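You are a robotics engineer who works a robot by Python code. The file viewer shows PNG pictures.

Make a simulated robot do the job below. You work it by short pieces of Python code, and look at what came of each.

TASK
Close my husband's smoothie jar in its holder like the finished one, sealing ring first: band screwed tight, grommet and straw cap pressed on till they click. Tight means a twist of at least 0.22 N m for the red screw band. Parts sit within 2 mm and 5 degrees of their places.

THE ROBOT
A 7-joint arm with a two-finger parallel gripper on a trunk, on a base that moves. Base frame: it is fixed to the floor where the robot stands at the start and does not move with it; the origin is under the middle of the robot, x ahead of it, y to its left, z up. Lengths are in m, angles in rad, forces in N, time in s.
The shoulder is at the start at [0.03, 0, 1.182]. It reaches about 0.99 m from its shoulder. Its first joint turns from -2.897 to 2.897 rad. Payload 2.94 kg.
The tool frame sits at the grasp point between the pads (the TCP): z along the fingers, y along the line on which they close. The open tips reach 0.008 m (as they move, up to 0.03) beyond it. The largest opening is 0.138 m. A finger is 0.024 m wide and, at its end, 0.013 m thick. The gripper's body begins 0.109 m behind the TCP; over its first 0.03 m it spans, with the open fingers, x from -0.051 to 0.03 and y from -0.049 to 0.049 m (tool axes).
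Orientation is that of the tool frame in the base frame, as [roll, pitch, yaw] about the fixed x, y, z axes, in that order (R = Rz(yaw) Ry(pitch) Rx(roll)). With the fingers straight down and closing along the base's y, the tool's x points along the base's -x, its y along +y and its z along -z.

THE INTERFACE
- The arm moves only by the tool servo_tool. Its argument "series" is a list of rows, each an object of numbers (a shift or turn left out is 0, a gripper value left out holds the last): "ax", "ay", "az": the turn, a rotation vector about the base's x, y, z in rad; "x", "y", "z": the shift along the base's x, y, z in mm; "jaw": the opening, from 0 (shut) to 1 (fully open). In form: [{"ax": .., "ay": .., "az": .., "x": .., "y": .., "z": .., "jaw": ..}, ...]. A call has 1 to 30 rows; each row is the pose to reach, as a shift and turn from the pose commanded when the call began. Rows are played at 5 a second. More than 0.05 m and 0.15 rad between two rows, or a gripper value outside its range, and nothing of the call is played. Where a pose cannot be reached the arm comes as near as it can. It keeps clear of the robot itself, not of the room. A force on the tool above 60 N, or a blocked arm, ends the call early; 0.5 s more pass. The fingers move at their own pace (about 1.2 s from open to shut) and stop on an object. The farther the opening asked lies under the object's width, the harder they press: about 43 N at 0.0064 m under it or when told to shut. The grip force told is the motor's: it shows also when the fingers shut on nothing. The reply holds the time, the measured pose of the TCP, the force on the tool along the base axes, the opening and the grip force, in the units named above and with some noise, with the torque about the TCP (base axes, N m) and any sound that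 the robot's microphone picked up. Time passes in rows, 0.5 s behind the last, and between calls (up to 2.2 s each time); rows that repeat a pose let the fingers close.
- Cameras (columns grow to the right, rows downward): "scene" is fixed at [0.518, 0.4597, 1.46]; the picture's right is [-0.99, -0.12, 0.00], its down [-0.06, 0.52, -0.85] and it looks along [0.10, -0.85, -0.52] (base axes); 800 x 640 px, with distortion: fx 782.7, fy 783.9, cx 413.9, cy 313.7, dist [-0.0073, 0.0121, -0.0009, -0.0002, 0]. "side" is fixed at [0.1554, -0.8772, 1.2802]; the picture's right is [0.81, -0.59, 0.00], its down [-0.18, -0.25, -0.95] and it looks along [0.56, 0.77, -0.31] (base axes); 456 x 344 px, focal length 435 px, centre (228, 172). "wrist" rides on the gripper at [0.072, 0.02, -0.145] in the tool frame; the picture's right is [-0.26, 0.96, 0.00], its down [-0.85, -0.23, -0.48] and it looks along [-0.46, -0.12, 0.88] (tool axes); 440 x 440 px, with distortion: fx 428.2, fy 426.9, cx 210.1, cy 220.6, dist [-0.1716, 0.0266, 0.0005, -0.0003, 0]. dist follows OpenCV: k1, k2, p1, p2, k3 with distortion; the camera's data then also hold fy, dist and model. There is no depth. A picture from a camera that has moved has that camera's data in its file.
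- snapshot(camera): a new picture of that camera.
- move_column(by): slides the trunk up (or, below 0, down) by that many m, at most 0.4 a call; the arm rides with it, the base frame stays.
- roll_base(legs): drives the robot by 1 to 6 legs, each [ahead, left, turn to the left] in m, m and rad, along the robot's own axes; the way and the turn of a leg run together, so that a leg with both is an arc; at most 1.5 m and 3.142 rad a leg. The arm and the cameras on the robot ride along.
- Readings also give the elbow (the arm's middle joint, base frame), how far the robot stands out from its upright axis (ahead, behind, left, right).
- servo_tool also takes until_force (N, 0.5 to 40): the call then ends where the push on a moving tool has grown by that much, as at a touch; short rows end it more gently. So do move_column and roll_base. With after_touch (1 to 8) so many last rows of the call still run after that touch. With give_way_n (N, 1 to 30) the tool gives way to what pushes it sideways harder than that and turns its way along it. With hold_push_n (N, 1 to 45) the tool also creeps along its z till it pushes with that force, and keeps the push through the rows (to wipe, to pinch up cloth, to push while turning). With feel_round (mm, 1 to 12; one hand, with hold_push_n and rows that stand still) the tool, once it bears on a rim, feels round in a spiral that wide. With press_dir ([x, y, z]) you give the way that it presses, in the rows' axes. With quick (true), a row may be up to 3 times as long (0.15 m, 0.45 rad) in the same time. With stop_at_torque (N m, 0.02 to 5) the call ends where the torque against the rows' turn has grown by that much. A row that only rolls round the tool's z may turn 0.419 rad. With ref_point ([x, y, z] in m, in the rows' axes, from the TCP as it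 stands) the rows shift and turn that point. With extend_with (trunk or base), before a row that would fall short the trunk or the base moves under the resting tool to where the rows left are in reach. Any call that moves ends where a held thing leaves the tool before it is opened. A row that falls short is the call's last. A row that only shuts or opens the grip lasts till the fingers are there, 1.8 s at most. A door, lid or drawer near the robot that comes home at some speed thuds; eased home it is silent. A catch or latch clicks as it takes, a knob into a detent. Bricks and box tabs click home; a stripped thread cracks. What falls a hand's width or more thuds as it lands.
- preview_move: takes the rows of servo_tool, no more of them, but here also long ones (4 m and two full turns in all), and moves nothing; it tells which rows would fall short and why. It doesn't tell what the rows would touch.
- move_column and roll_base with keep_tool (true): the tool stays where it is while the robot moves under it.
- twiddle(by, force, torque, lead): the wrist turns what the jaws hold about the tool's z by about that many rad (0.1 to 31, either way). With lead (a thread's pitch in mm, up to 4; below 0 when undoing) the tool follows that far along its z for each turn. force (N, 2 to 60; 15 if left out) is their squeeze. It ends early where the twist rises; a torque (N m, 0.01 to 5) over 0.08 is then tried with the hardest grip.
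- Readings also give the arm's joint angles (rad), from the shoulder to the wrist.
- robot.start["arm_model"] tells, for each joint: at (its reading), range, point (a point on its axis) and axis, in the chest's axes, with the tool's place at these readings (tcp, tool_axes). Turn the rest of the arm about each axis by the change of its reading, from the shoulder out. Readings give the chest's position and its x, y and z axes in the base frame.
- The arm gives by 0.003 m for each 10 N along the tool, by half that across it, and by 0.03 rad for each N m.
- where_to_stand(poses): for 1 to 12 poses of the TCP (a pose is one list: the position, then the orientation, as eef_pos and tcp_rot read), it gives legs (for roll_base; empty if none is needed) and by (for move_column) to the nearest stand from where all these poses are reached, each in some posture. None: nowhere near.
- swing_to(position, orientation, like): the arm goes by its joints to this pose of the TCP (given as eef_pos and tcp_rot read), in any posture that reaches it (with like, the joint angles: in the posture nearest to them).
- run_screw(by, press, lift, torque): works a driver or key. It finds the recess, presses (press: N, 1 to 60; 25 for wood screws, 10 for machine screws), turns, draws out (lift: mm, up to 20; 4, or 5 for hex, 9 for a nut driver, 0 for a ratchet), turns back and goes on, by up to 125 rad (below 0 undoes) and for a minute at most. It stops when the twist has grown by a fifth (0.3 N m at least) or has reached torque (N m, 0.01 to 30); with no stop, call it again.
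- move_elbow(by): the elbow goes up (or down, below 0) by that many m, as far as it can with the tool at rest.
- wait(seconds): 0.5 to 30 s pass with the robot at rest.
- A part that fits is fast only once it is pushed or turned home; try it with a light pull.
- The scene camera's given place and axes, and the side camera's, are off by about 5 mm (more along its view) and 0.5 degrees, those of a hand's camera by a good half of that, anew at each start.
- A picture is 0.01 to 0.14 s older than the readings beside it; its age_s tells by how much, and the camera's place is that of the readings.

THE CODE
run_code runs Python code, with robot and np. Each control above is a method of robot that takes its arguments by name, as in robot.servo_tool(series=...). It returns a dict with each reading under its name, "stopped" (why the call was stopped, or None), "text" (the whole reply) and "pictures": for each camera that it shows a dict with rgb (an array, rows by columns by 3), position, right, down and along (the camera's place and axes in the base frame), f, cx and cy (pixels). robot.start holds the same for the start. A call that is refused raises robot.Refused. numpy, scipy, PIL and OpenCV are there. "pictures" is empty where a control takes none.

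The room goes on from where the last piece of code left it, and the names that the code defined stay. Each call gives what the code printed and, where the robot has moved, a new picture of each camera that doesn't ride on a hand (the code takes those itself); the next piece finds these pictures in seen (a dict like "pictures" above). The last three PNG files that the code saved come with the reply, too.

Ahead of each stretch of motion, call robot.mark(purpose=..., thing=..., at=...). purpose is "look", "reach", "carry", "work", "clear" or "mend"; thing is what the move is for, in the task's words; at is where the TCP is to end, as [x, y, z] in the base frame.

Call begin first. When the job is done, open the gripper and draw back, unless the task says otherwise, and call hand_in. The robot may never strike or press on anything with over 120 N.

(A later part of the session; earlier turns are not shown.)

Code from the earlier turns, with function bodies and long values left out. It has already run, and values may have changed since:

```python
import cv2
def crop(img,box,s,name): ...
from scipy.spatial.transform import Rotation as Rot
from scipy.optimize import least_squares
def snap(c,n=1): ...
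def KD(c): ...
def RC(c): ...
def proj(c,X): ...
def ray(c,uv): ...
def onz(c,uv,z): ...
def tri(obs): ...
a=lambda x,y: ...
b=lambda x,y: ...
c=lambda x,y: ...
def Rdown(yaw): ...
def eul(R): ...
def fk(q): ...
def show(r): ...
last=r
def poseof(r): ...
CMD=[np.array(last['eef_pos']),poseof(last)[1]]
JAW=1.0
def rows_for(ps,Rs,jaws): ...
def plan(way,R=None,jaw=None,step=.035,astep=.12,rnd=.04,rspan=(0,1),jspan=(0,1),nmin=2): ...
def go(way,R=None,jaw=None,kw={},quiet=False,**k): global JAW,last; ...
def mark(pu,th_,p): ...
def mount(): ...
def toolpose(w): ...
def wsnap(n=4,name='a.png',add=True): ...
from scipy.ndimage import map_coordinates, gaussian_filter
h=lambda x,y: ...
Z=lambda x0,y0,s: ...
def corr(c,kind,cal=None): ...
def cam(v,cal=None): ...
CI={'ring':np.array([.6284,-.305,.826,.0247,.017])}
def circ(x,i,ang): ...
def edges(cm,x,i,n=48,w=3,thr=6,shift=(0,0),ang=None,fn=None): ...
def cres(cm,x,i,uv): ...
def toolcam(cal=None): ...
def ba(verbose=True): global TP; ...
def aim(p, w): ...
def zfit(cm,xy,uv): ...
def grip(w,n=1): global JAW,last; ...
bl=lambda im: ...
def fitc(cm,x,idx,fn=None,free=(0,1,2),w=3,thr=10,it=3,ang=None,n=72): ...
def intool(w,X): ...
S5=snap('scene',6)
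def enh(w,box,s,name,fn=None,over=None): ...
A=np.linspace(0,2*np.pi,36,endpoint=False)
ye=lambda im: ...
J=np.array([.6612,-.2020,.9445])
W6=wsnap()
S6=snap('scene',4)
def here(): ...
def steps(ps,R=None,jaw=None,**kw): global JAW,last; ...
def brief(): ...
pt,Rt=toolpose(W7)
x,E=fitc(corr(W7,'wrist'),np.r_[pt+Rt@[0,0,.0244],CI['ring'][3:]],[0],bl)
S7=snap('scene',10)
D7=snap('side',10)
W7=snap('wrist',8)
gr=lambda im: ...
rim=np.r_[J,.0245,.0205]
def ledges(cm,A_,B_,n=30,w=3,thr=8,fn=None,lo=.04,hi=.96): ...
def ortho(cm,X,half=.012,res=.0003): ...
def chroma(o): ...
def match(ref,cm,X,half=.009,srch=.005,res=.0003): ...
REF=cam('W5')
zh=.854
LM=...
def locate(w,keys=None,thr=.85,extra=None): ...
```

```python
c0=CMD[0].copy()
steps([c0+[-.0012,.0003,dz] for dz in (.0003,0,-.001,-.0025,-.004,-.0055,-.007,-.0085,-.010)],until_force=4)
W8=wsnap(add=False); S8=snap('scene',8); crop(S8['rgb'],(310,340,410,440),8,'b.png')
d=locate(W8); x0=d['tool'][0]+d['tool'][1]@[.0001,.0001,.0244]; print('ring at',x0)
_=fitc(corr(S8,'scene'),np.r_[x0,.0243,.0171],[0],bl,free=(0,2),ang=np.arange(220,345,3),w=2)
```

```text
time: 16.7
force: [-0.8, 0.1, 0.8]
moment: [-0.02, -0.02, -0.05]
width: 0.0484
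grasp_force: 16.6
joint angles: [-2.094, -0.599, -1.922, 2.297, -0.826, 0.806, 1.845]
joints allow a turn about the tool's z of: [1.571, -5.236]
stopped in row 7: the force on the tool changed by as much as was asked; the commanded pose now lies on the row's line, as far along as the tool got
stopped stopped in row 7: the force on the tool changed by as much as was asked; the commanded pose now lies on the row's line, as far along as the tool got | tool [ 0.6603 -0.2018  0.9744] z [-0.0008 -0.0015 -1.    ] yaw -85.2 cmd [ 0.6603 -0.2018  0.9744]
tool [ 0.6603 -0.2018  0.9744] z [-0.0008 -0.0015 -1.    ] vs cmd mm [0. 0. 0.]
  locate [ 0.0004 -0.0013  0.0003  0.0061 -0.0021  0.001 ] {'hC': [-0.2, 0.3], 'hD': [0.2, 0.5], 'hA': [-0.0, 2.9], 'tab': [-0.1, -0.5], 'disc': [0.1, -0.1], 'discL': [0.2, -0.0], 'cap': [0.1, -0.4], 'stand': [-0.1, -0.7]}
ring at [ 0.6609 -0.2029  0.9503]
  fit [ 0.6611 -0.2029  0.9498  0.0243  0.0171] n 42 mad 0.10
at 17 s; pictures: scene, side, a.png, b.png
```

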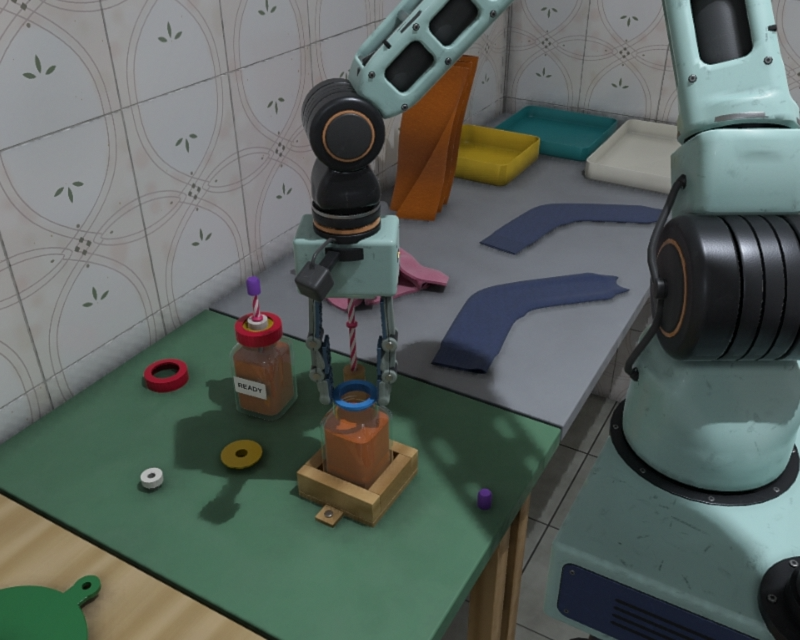

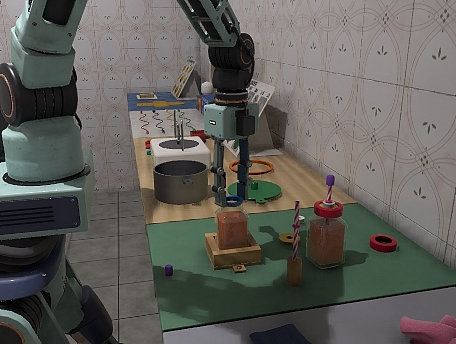

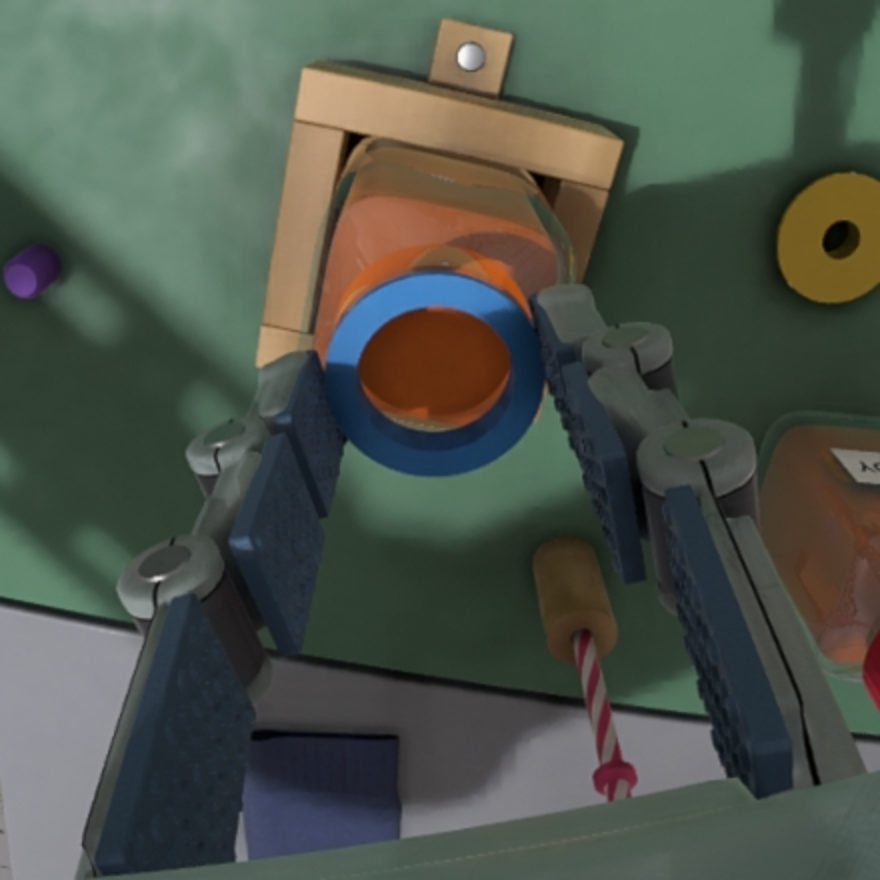

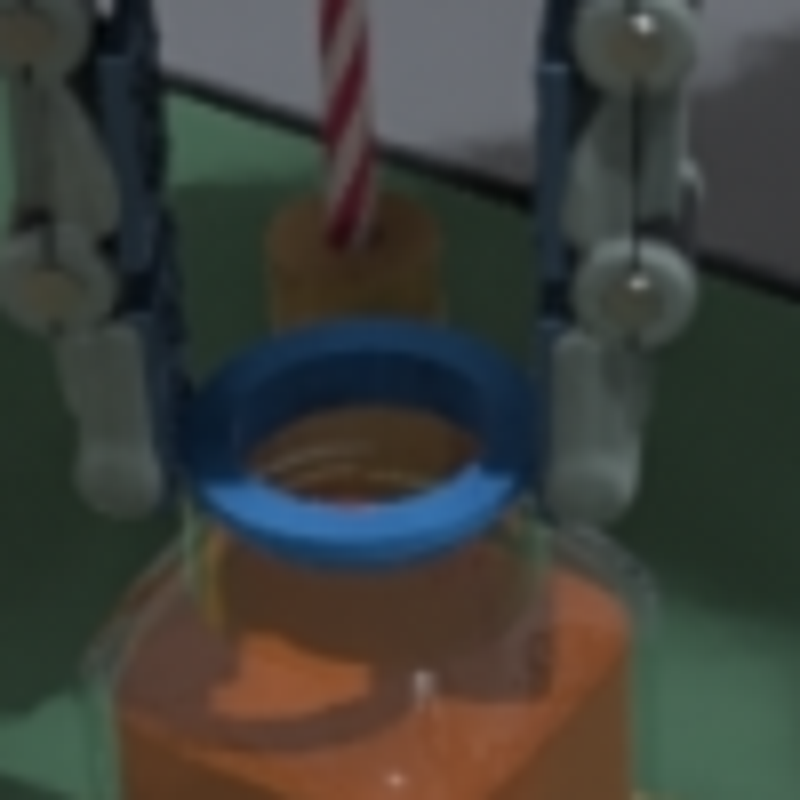

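```python
c0=CMD[0].copy(); p=np.array([.685,-.206,1.015])
mark('clear','sealing ring',p)
grip(.062)
go([c0+[0,0,.035],p],step=.025)
W9=wsnap(); S9=snap('scene',8); D9=snap('side',8); crop(S9['rgb'],(200,340,410,490),5,'b.png'); crop(D9['rgb'],(200,180,350,260),8,'c.png')
d=locate(W9); x,E=fitc(d,[.661,-.202,.948,.0245,.0171],[0],bl)
_=fitc(corr(S9,'scene'),np.r_[x[:3],.0243,.0171],[0],bl,free=(0,2),ang=np.arange(200,365,3),w=2)
```

```text
time: 17.2
eef_pos: [0.6602, -0.2, 0.9739]
tcp_rot: [-3.141, 0.004, 1.656]
force: [-0.4, 0.4, 0.5]
mean force: [-0.11, -0.22, -0.12]
moment: [-0.02, 0.01, 0.01]
width: 0.0619
grasp_force: 0.0
joint angles: [-2.094, -0.599, -1.922, 2.297, -0.826, 0.806, 1.845]
elbow: [0.3964, -0.2721, 1.4737]
joints allow a turn about the tool's z of: [1.571, -5.236]
trunk travel left (down, up): [-0.402, 0.051]
robot x, y, heading: [0.3121, -0.0542, -0.394]
stands out: [0.434, 0.283, 0.283, 0.283]
chest position: [0.3113, -0.0531, 1.1817]
chest axes: [[0.9238, -0.3828, 0.0], [0.3828, 0.9238, 0.0], [0.0, 0.0, 1.0]]
time: 18.3
eef_pos: [0.6844, -0.2066, 1.0152]
tcp_rot: [-3.139, 0.003, 1.656]
force: [-0.3, 0.2, 0.3]
moment: [0.0, -0.01, 0.02]
width: 0.0619
grasp_force: 0.0
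joint angles: [-2.066, -0.581, -1.834, 2.189, -0.724, 0.929, 1.765]
elbow: [0.3925, -0.2667, 1.4805]
joints allow a turn about the tool's z of: [1.571, -5.236]
trunk travel left (down, up): [-0.402, 0.051]
robot x, y, heading: [0.3121, -0.0542, -0.394]
stands out: [0.457, 0.283, 0.283, 0.283]
chest position: [0.3114, -0.0531, 1.1817]
chest axes: [[0.9238, -0.3828, -0.0001], [0.3828, 0.9238, 0.0], [0.0001, 0.0, 1.0]]
rows 4 stopped None err mm [-0.6 -0.6  0.2] rot [-0.0017  0.0016  0.0009]
tool [ 0.6833 -0.206   1.0163] z [-0.0042 -0.002  -1.    ] vs cmd mm [-1.698   0.0321  1.321 ]
  locate [ 0.0013 -0.0007 -0.0003  0.0014 -0.0008  0.0036] {'hC': [-0.1, 0.5], 'hD': [-0.3, 1.4], 'hA': [-0.0, -0.3], 'tab': [0.2, -0.5], 'disc': [0.0, 0.0], 'discL': [0.2, -0.0], 'cap': [-0.2, 0.1], 'stand': [0.4, -0.3]}
  fit [ 0.6616 -0.2024  0.9468  0.0245  0.0171] n 70 mad 0.20
  fit [ 0.6615 -0.2024  0.9475  0.0243  0.0171] n 55 mad 0.00
at 18 s; pictures: scene, side, a.png, b.png, c.png
```

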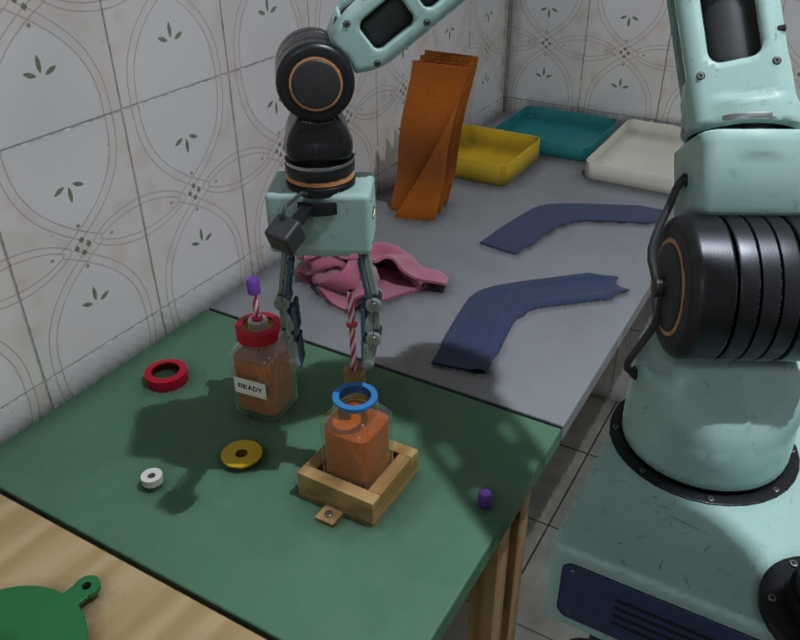

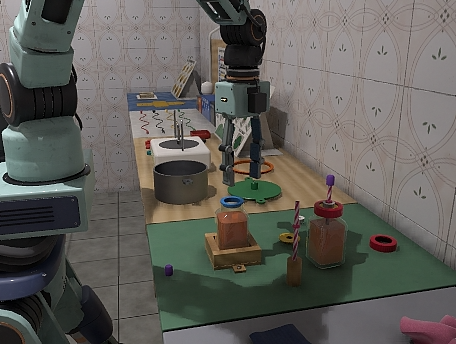

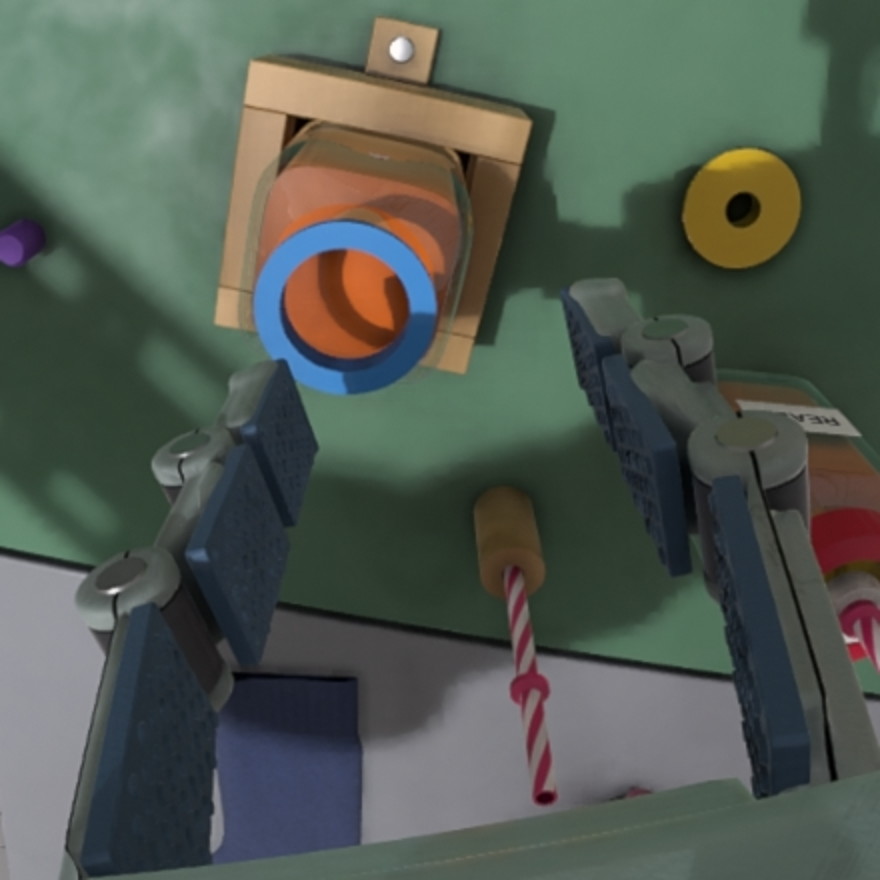

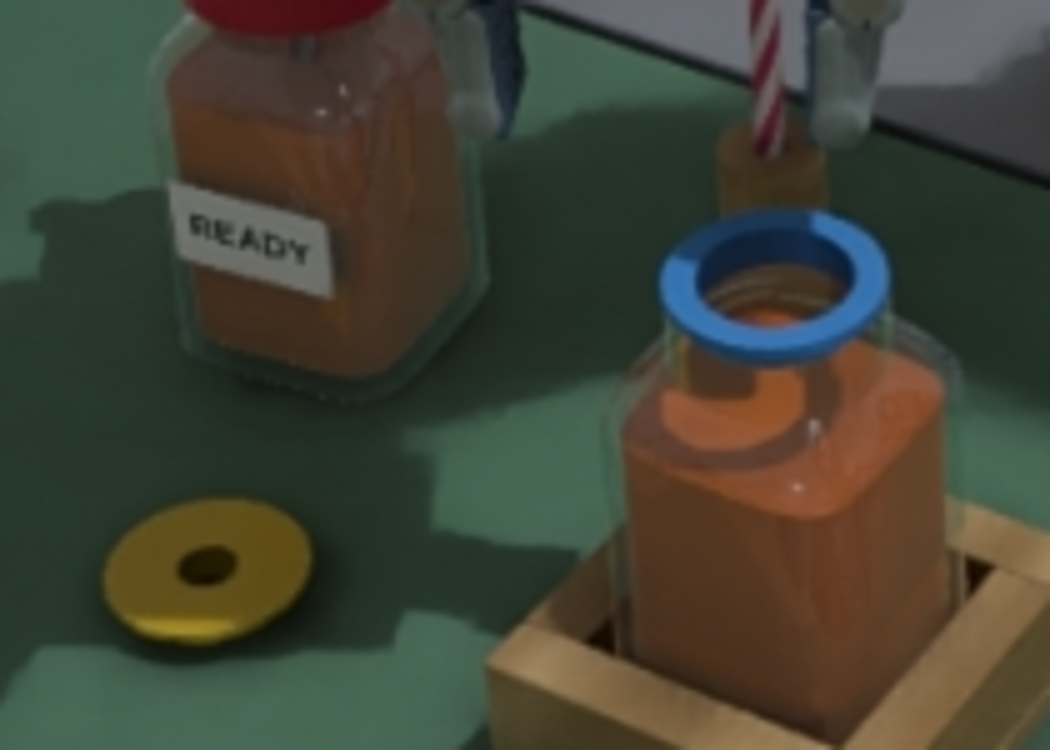

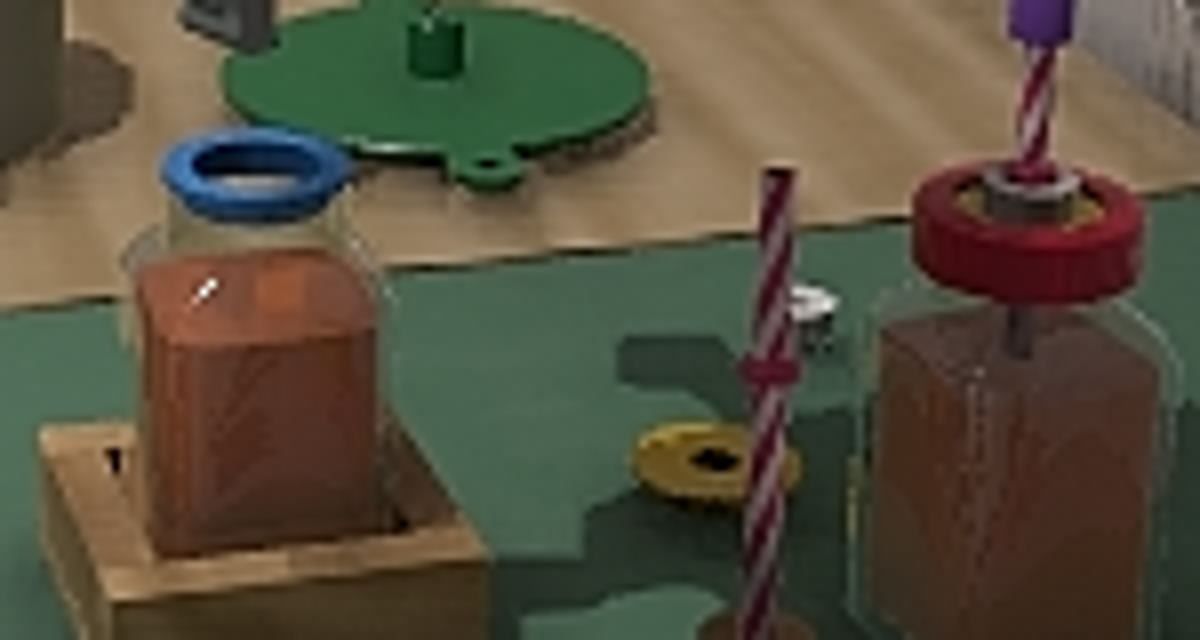

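```python
RING=np.array([.6616,-.2024,.9472])
p=np.array([.809,-.227,.868])
mark('reach','lid disc',[.809,-.227,.853])
go([[.805,-.225,1.005],p],rnd=.06,step=.035)
W10=wsnap()
x,E=fitc(corr(W10,'wrist'),np.r_[CI['disc'][:3],.0245,.007],[0],ye,w=5); print(intool(W10,x))
x_,E=fitc(corr(W10,'wrist'),x,[1],ye,free=(0,1,4))
```

```text
time: 20.6
eef_pos: [0.8092, -0.2251, 0.8672]
tcp_rot: [-3.139, 0.004, 1.656]
force: [0.1, 0.4, 0.5]
moment: [0.03, -0.02, -0.01]
width: 0.0619
grasp_force: 0.1
joint angles: [-2.505, -1.094, -2.157, 1.792, -1.141, 0.953, 1.963]
elbow: [0.5332, -0.3308, 1.3327]
joints allow a turn about the tool's z of: [1.222, -5.061]
trunk travel left (down, up): [-0.402, 0.051]
robot x, y, heading: [0.3121, -0.0541, -0.394]
stands out: [0.58, 0.283, 0.283, 0.283]
chest position: [0.3113, -0.0531, 1.1819]
chest axes: [[0.9238, -0.3828, 0.0], [0.3828, 0.9238, 0.0], [0.0, 0.0, 1.0]]
rows 10 stopped None err mm [ 0.2  1.9 -0.8] rot [-0.0027  0.0015  0.0009]
tool [ 0.8089 -0.2263  0.8655] z [-0.0028 -0.0015 -1.    ] vs cmd mm [-0.1037  0.6698 -2.4555]
  fit [ 0.8082 -0.2264  0.8265  0.0245  0.007 ] n 72 mad 0.09
[ 0.     -0.0006  0.039 ]
  fit [ 0.8082 -0.2266  0.8265  0.0245  0.0073] n 72 mad 0.10
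at 21 s; pictures: scene, side, a.png
```

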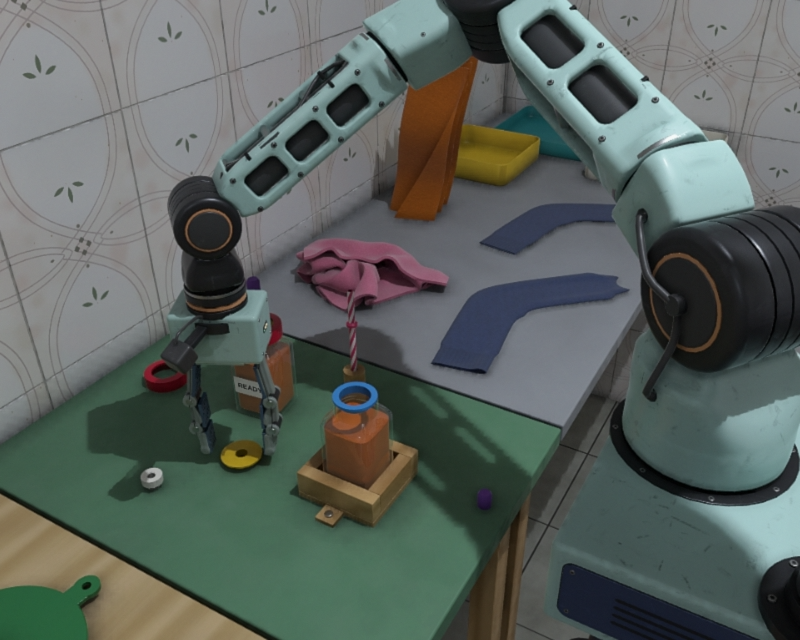

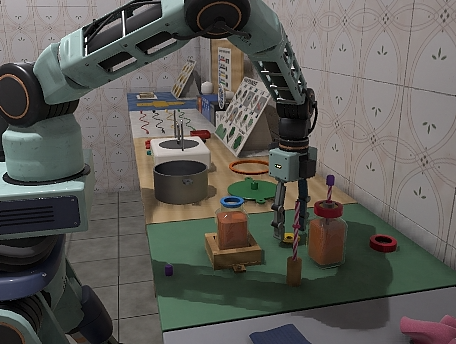

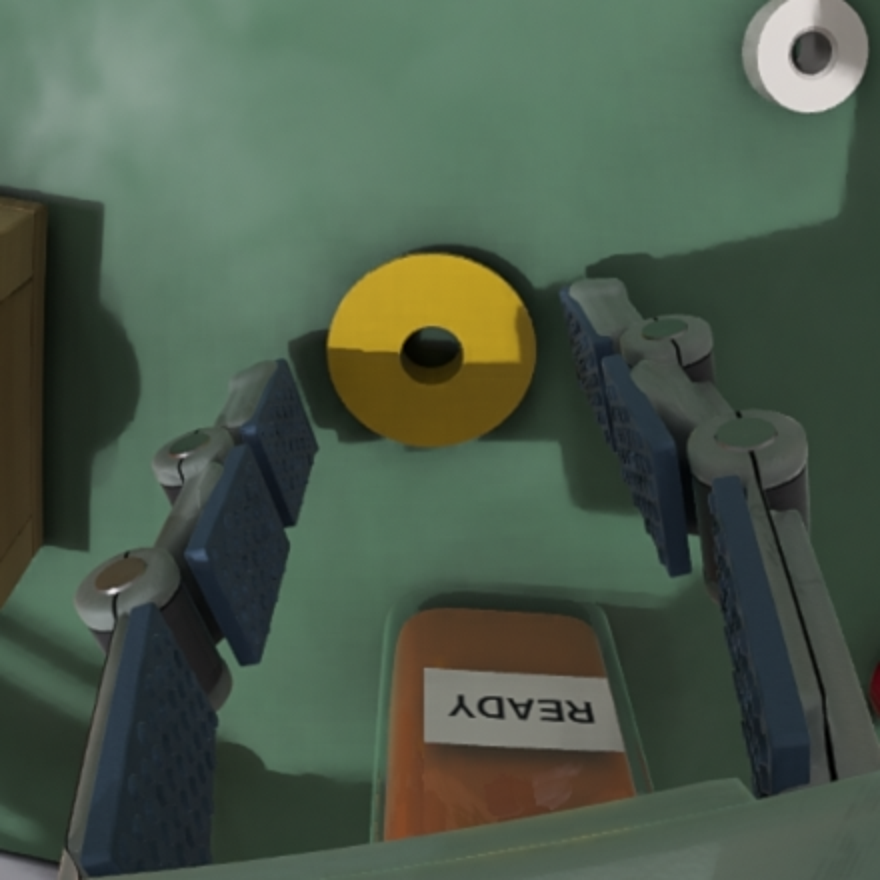

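```python
p=CMD[0]+[-.0006,0,-.0138]
go([p],step=.008,quiet=True)
w=snap('wrist',3); x,E=fitc(corr(w,'wrist'),x,[0],ye,w=5); it=intool(w,x); print(it)
if abs(it[0])<.002 and .0228<it[2]<.0265:
    grip(.0445,2)
    W11=wsnap(); x,E=fitc(corr(W11,'wrist'),x,[0],ye,w=5); HD=intool(W11,x); print(HD)
```

```text
rows 2 stopped None err mm [ 0.3  1.5 -1. ] rot [-0.0025 -0.0005  0.0009]
  fit [ 0.8072 -0.2253  0.8271  0.0245  0.007 ] n 72 mad 0.10
[ 0.     -0.0009  0.0256]
time: 22.5
eef_pos: [0.8087, -0.2255, 0.8532]
tcp_rot: [-3.141, 0.004, 1.656]
force: [0.0, 0.5, 1.2]
mean force: [-0.27, 0.0, 0.17]
moment: [0.01, 0.01, -0.05]
width: 0.0477
grasp_force: 16.6
joint angles: [-2.515, -1.115, -2.178, 1.787, -1.162, 0.934, 1.974]
elbow: [0.5366, -0.3324, 1.3223]
joints allow a turn about the tool's z of: [1.222, -5.061]
trunk travel left (down, up): [-0.402, 0.051]
robot x, y, heading: [0.3121, -0.0542, -0.394]
stands out: [0.58, 0.283, 0.283, 0.283]
chest position: [0.3113, -0.0531, 1.1819]
chest axes: [[0.9238, -0.3828, 0.0], [0.3828, 0.9238, 0.0], [0.0, 0.0, 1.0]]
tool [ 0.8082 -0.2252  0.8528] z [-0.0011 -0.0029 -1.    ] vs cmd mm [-0.1907  1.7652 -1.4325]
  fit [ 0.808  -0.2254  0.8269  0.0245  0.007 ] n 68 mad 0.11
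[-0.0001 -0.0002  0.0258]
at 23 s; pictures: scene, side, a.png
```

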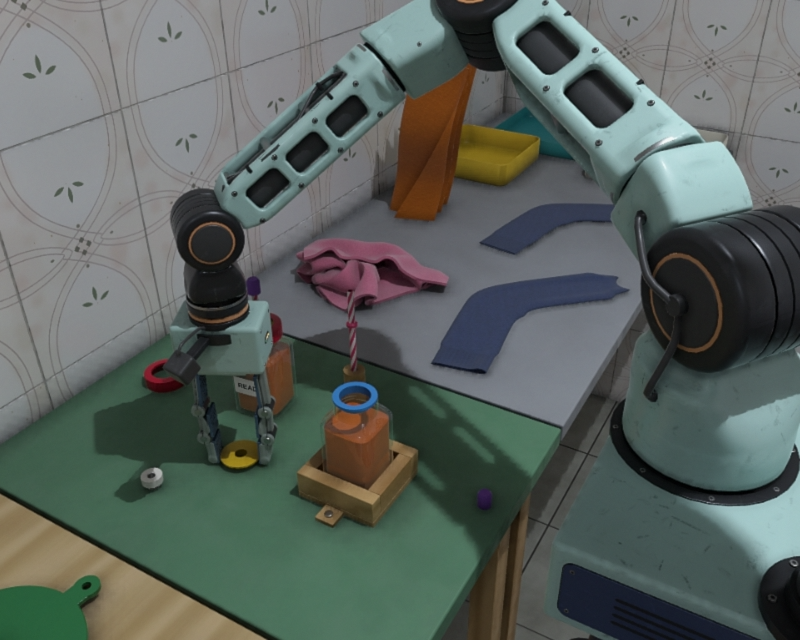

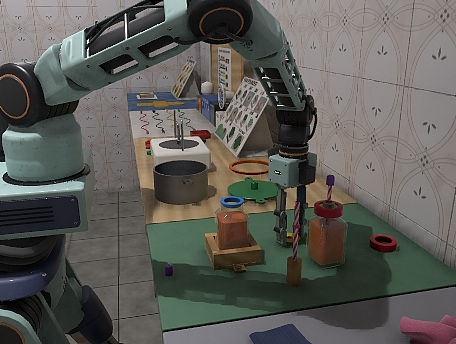

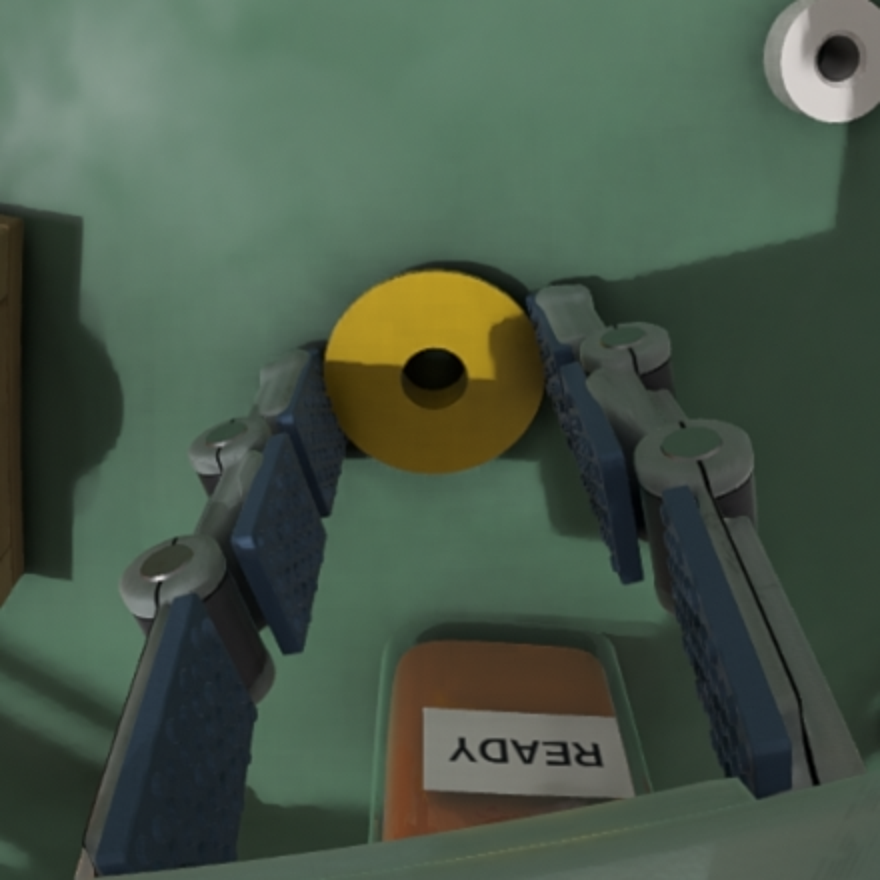

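```python
c0=CMD[0].copy(); p=np.array([RING[0],RING[1]-.001,.990])
mark('carry','lid disc',[RING[0],RING[1],.976])
go([[c0[0],c0[1],1.015],[p[0],p[1],1.015],p],rnd=.07,step=.03)
def check_disc():
    global Wc,Sc
    Wc=wsnap(add=False); Sc=snap('scene',8); crop(Sc['rgb'],(310,340,410,440),8,'b.png')
    d=locate(Wc,['hC','hD','hA','tab','cap','stand']); pt,Rt=d['tool']
    x,E=fitc(d,np.r_[pt+Rt@HD,.0245,.0072],[0],lambda im:im[...,1]-im[...,2]); print('disc',x[:3],'in tool',Rt.T@(x[:3]-pt))
    xr,E=fitc(d,np.r_[RING,.0245],[0],bl,free=(0,1),ang=np.arange(25,140,2)); print('ring',xr[:3],'offset mm',(x-np.r_[xr,0])[:3]*1000)
    xs,E=fitc(corr(Sc,'scene'),x,[0,1],ye,free=(0,2),w=2)
    enh(Wc,(150,110,290,250),7,'c.png',None,[proj(d,circ(xr,0,A)),proj(d,circ(x,0,A))])
    return x,xr,xs
x,xr,xs=check_disc()
```

```text
time: 25.8
eef_pos: [0.661, -0.2048, 0.9909]
tcp_rot: [-3.141, 0.0, 1.654]
force: [-0.9, -1.0, 0.0]
moment: [-0.02, -0.03, 0.0]
width: 0.0477
grasp_force: 16.4
joint angles: [-2.0, -0.7, -1.77, 2.279, -0.902, 0.934, 1.911]
elbow: [0.3835, -0.2994, 1.4528]
joints allow a turn about the tool's z of: [1.571, -5.236]
trunk travel left (down, up): [-0.402, 0.051]
robot x, y, heading: [0.3121, -0.0542, -0.394]
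stands out: [0.436, 0.283, 0.283, 0.283]
chest position: [0.3127, -0.0531, 1.1834]
chest axes: [[0.9238, -0.3828, 0.0001], [0.3828, 0.9238, 0.0], [0.0, 0.0, 1.0]]
rows 15 stopped None err mm [-0.6 -1.4  0.9] rot [ 0.0015 -0.0002 -0.0011]
tool [ 0.6618 -0.2036  0.9903] z [-0.0005 -0.0013 -1.    ] vs cmd mm [ 0.2325 -0.2034  0.3392]
  locate [ 0.0003 -0.0011 -0.0003  0.0022 -0.0007  0.0004] {'hC': [-0.3, 0.4], 'hD': [0.4, 0.5], 'hA': [-0.1, 0.1], 'tab': [-0.1, -0.3], 'cap': [0.0, -0.3], 'stand': [0.1, -0.4]}
  fit [ 0.6619 -0.2049  0.9635  0.0245  0.0072] n 64 mad 0.18
disc [ 0.6619 -0.2049  0.9635] in tool [-0.0002 -0.0002  0.0265]
  fit [ 0.6614 -0.2022  0.9472  0.0245] n 58 mad 0.10
ring [ 0.6614 -0.2022  0.9472] offset mm [ 0.4651 -2.68   16.306 ]
  fit [ 0.6626 -0.2049  0.9653  0.0245  0.0072] n 97 mad 0.38
at 26 s; pictures: scene, side, a.png, b.png, c.png
```

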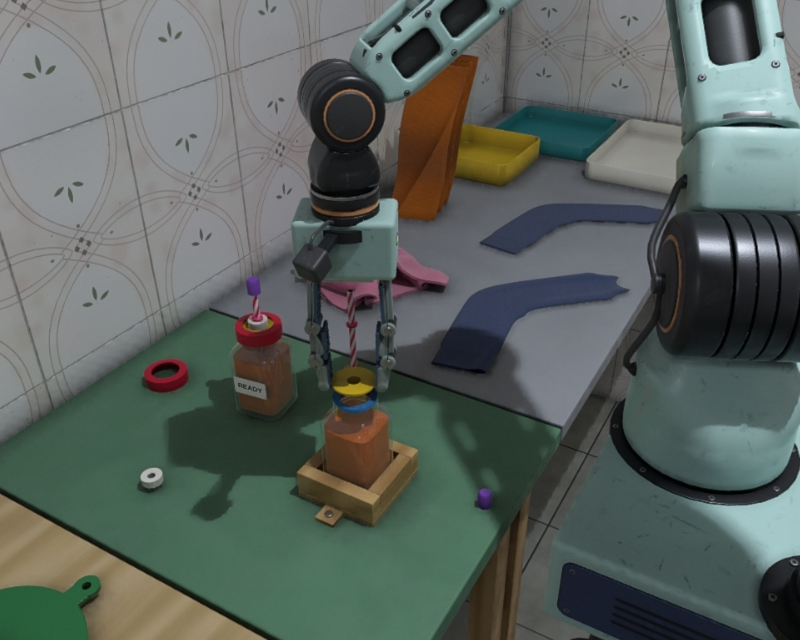

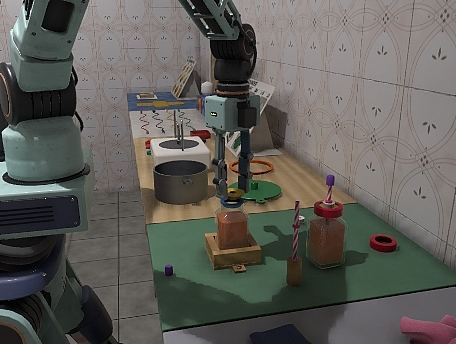

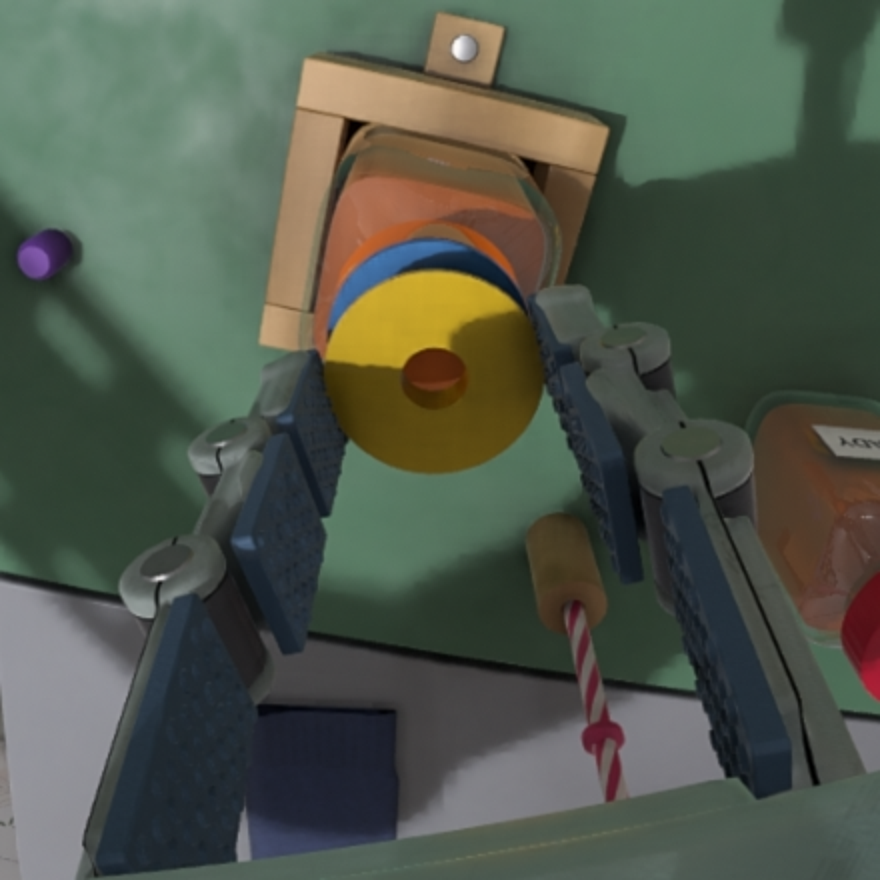

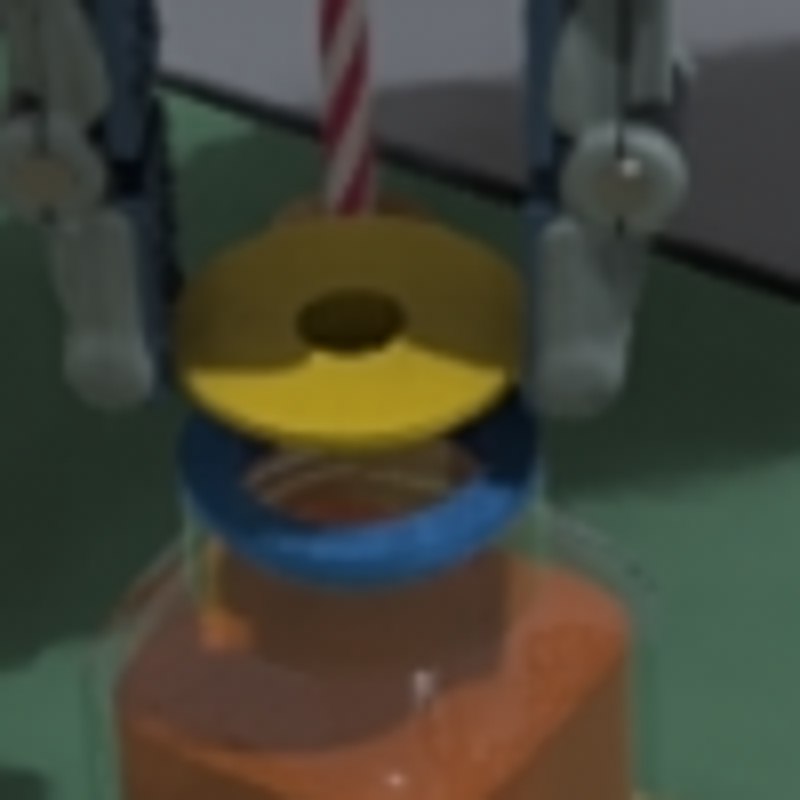

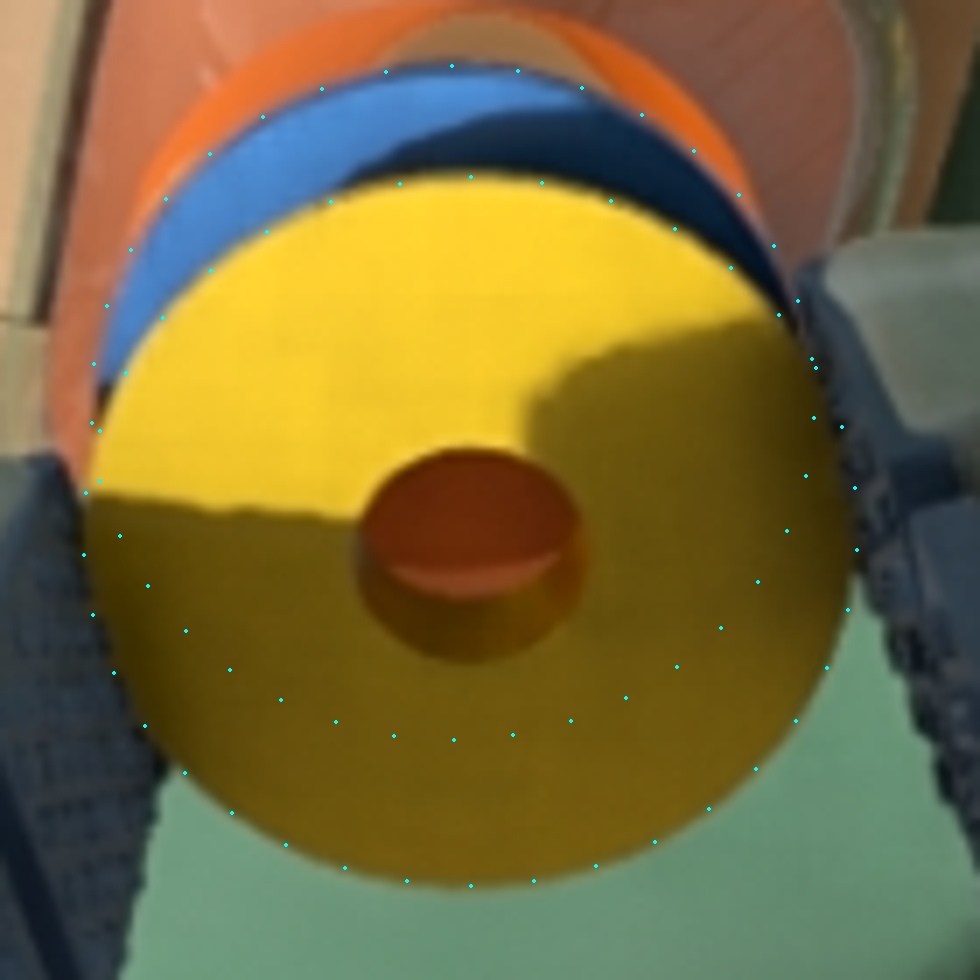

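```python
c0=CMD[0].copy()
steps([c0+[-.0005,.0018,-.002],c0+[-.0007,.0023,-.0045]])
x,xr,xs=check_disc()
```

```text
time: 26.5
force: [-0.3, 0.6, 1.1]
moment: [-0.03, 0.01, 0.03]
width: 0.0477
grasp_force: 16.2
joint angles: [-2.012, -0.7, -1.78, 2.288, -0.911, 0.923, 1.925]
joints allow a turn about the tool's z of: [1.571, -5.236]
stopped None | tool [ 0.6623 -0.2016  0.9872] z [-0.0006 -0.0029 -1.    ] yaw -85.1 cmd [ 0.6609 -0.2011  0.9855]
tool [ 0.6623 -0.2016  0.9872] z [-0.0006 -0.0029 -1.    ] vs cmd mm [ 1.3574 -0.5302  1.6609]
  locate [-0.0007 -0.001  -0.0009  0.0031 -0.0005  0.0006] {'hC': [-0.3, 0.4], 'hD': [0.4, 0.6], 'hA': [-0.1, 0.3], 'tab': [-0.2, -0.6], 'cap': [0.1, -0.4], 'stand': [0.1, -0.4]}
  fit [ 0.6614 -0.2028  0.9598  0.0245  0.0072] n 63 mad 0.20
disc [ 0.6614 -0.2028  0.9598] in tool [-0.0001 -0.0002  0.0264]
  fit [ 0.6614 -0.2023  0.9472  0.0245] n 58 mad 0.21
ring [ 0.6614 -0.2023  0.9472] offset mm [-0.0667 -0.5107 12.6097]
  fit [ 0.6617 -0.2028  0.961   0.0245  0.0072] n 99 mad 0.41
at 27 s; pictures: scene, side, a.png, b.png, c.png
```

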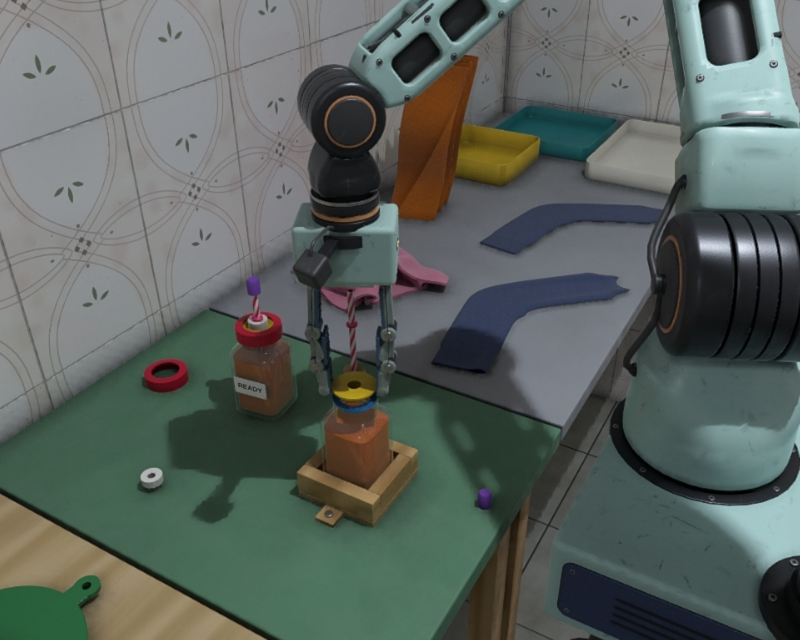

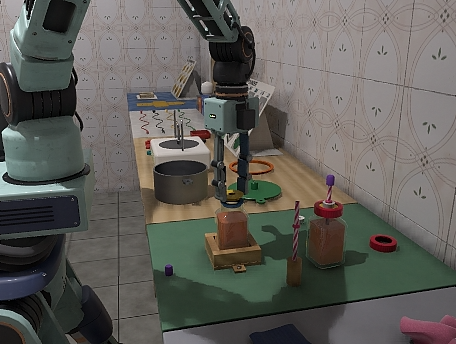

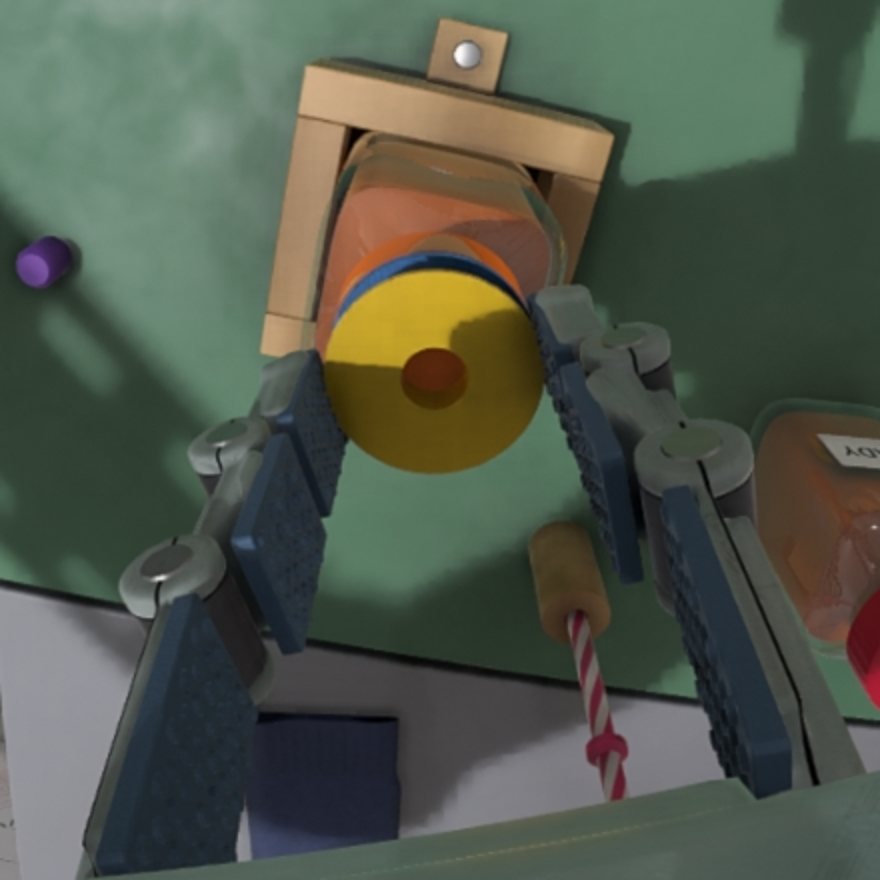

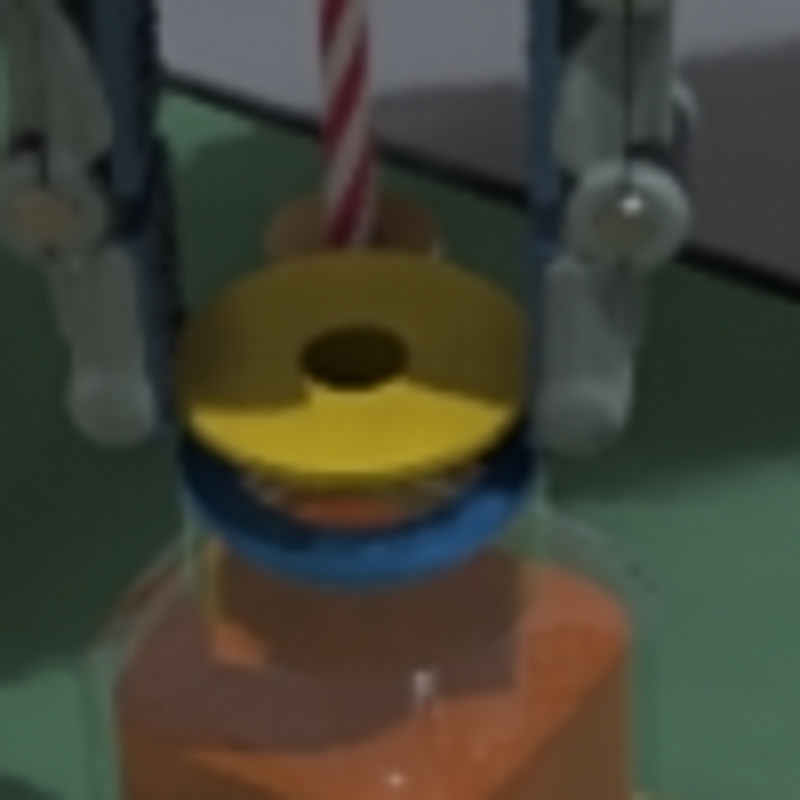

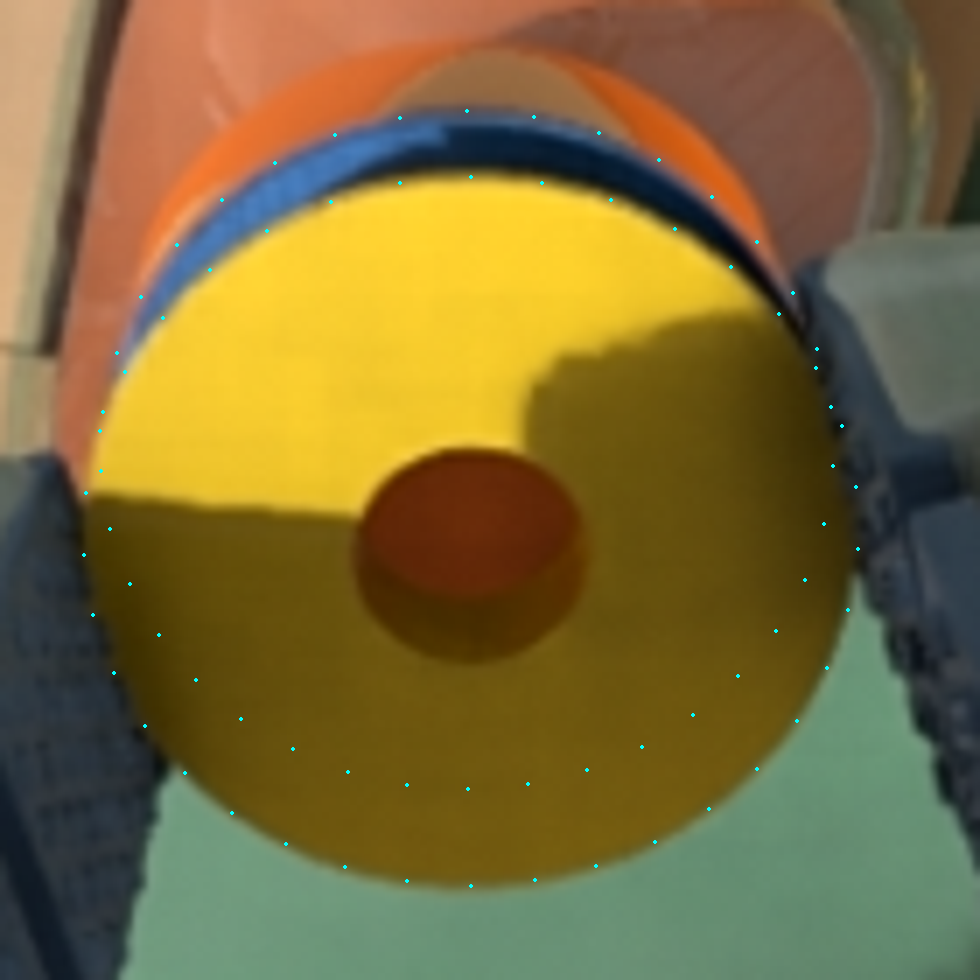

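```python
c0=CMD[0].copy()
steps([c0+[0,.0003,-dz] for dz in np.arange(.002,.0145,.0015)],until_force=4)
x,xr,xs=check_disc()
```

```text
time: 28.2
force: [0.0, -0.4, 0.1]
moment: [0.0, -0.02, -0.01]
width: 0.0477
grasp_force: 15.3
joint angles: [-2.028, -0.703, -1.803, 2.293, -0.927, 0.908, 1.939]
joints allow a turn about the tool's z of: [1.571, -5.236]
stopped in row 6: the force on the tool changed by as much as was asked; the commanded pose now lies on the row's line, as far along as the tool got
stopped stopped in row 6: the force on the tool changed by as much as was asked; the commanded pose now lies on the row's line, as far along as the tool got | tool [ 0.6605 -0.2015  0.9814] z [-0.0017 -0.001  -1.    ] yaw -85.1 cmd [ 0.6605 -0.2015  0.9814]
tool [ 0.6605 -0.2015  0.9814] z [-0.0017 -0.001  -1.    ] vs cmd mm [0. 0. 0.]
  locate [ 0.001  -0.0005 -0.0013  0.005  -0.0014  0.0005] {'hC': [-0.4, 0.2], 'hD': [0.3, 0.5], 'hA': [0.2, 1.5], 'tab': [-0.1, -0.7], 'cap': [0.1, -0.6], 'stand': [-0.0, -0.4]}
  fit [ 0.6609 -0.2042  0.9487  0.0245  0.0072] n 56 mad 0.52
disc [ 0.6609 -0.2042  0.9487] in tool [-0.0023 -0.0008  0.0314]
  fit [ 0.6615 -0.2019  0.9472  0.0245] n 55 mad 0.11
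ring [ 0.6615 -0.2019  0.9472] offset mm [-0.5961 -2.2319  1.519 ]
  fit [ 0.6626 -0.2042  0.9515  0.0245  0.0072] n 46 mad 0.44
at 28 s; pictures: scene, side, a.png, b.png, c.png
```

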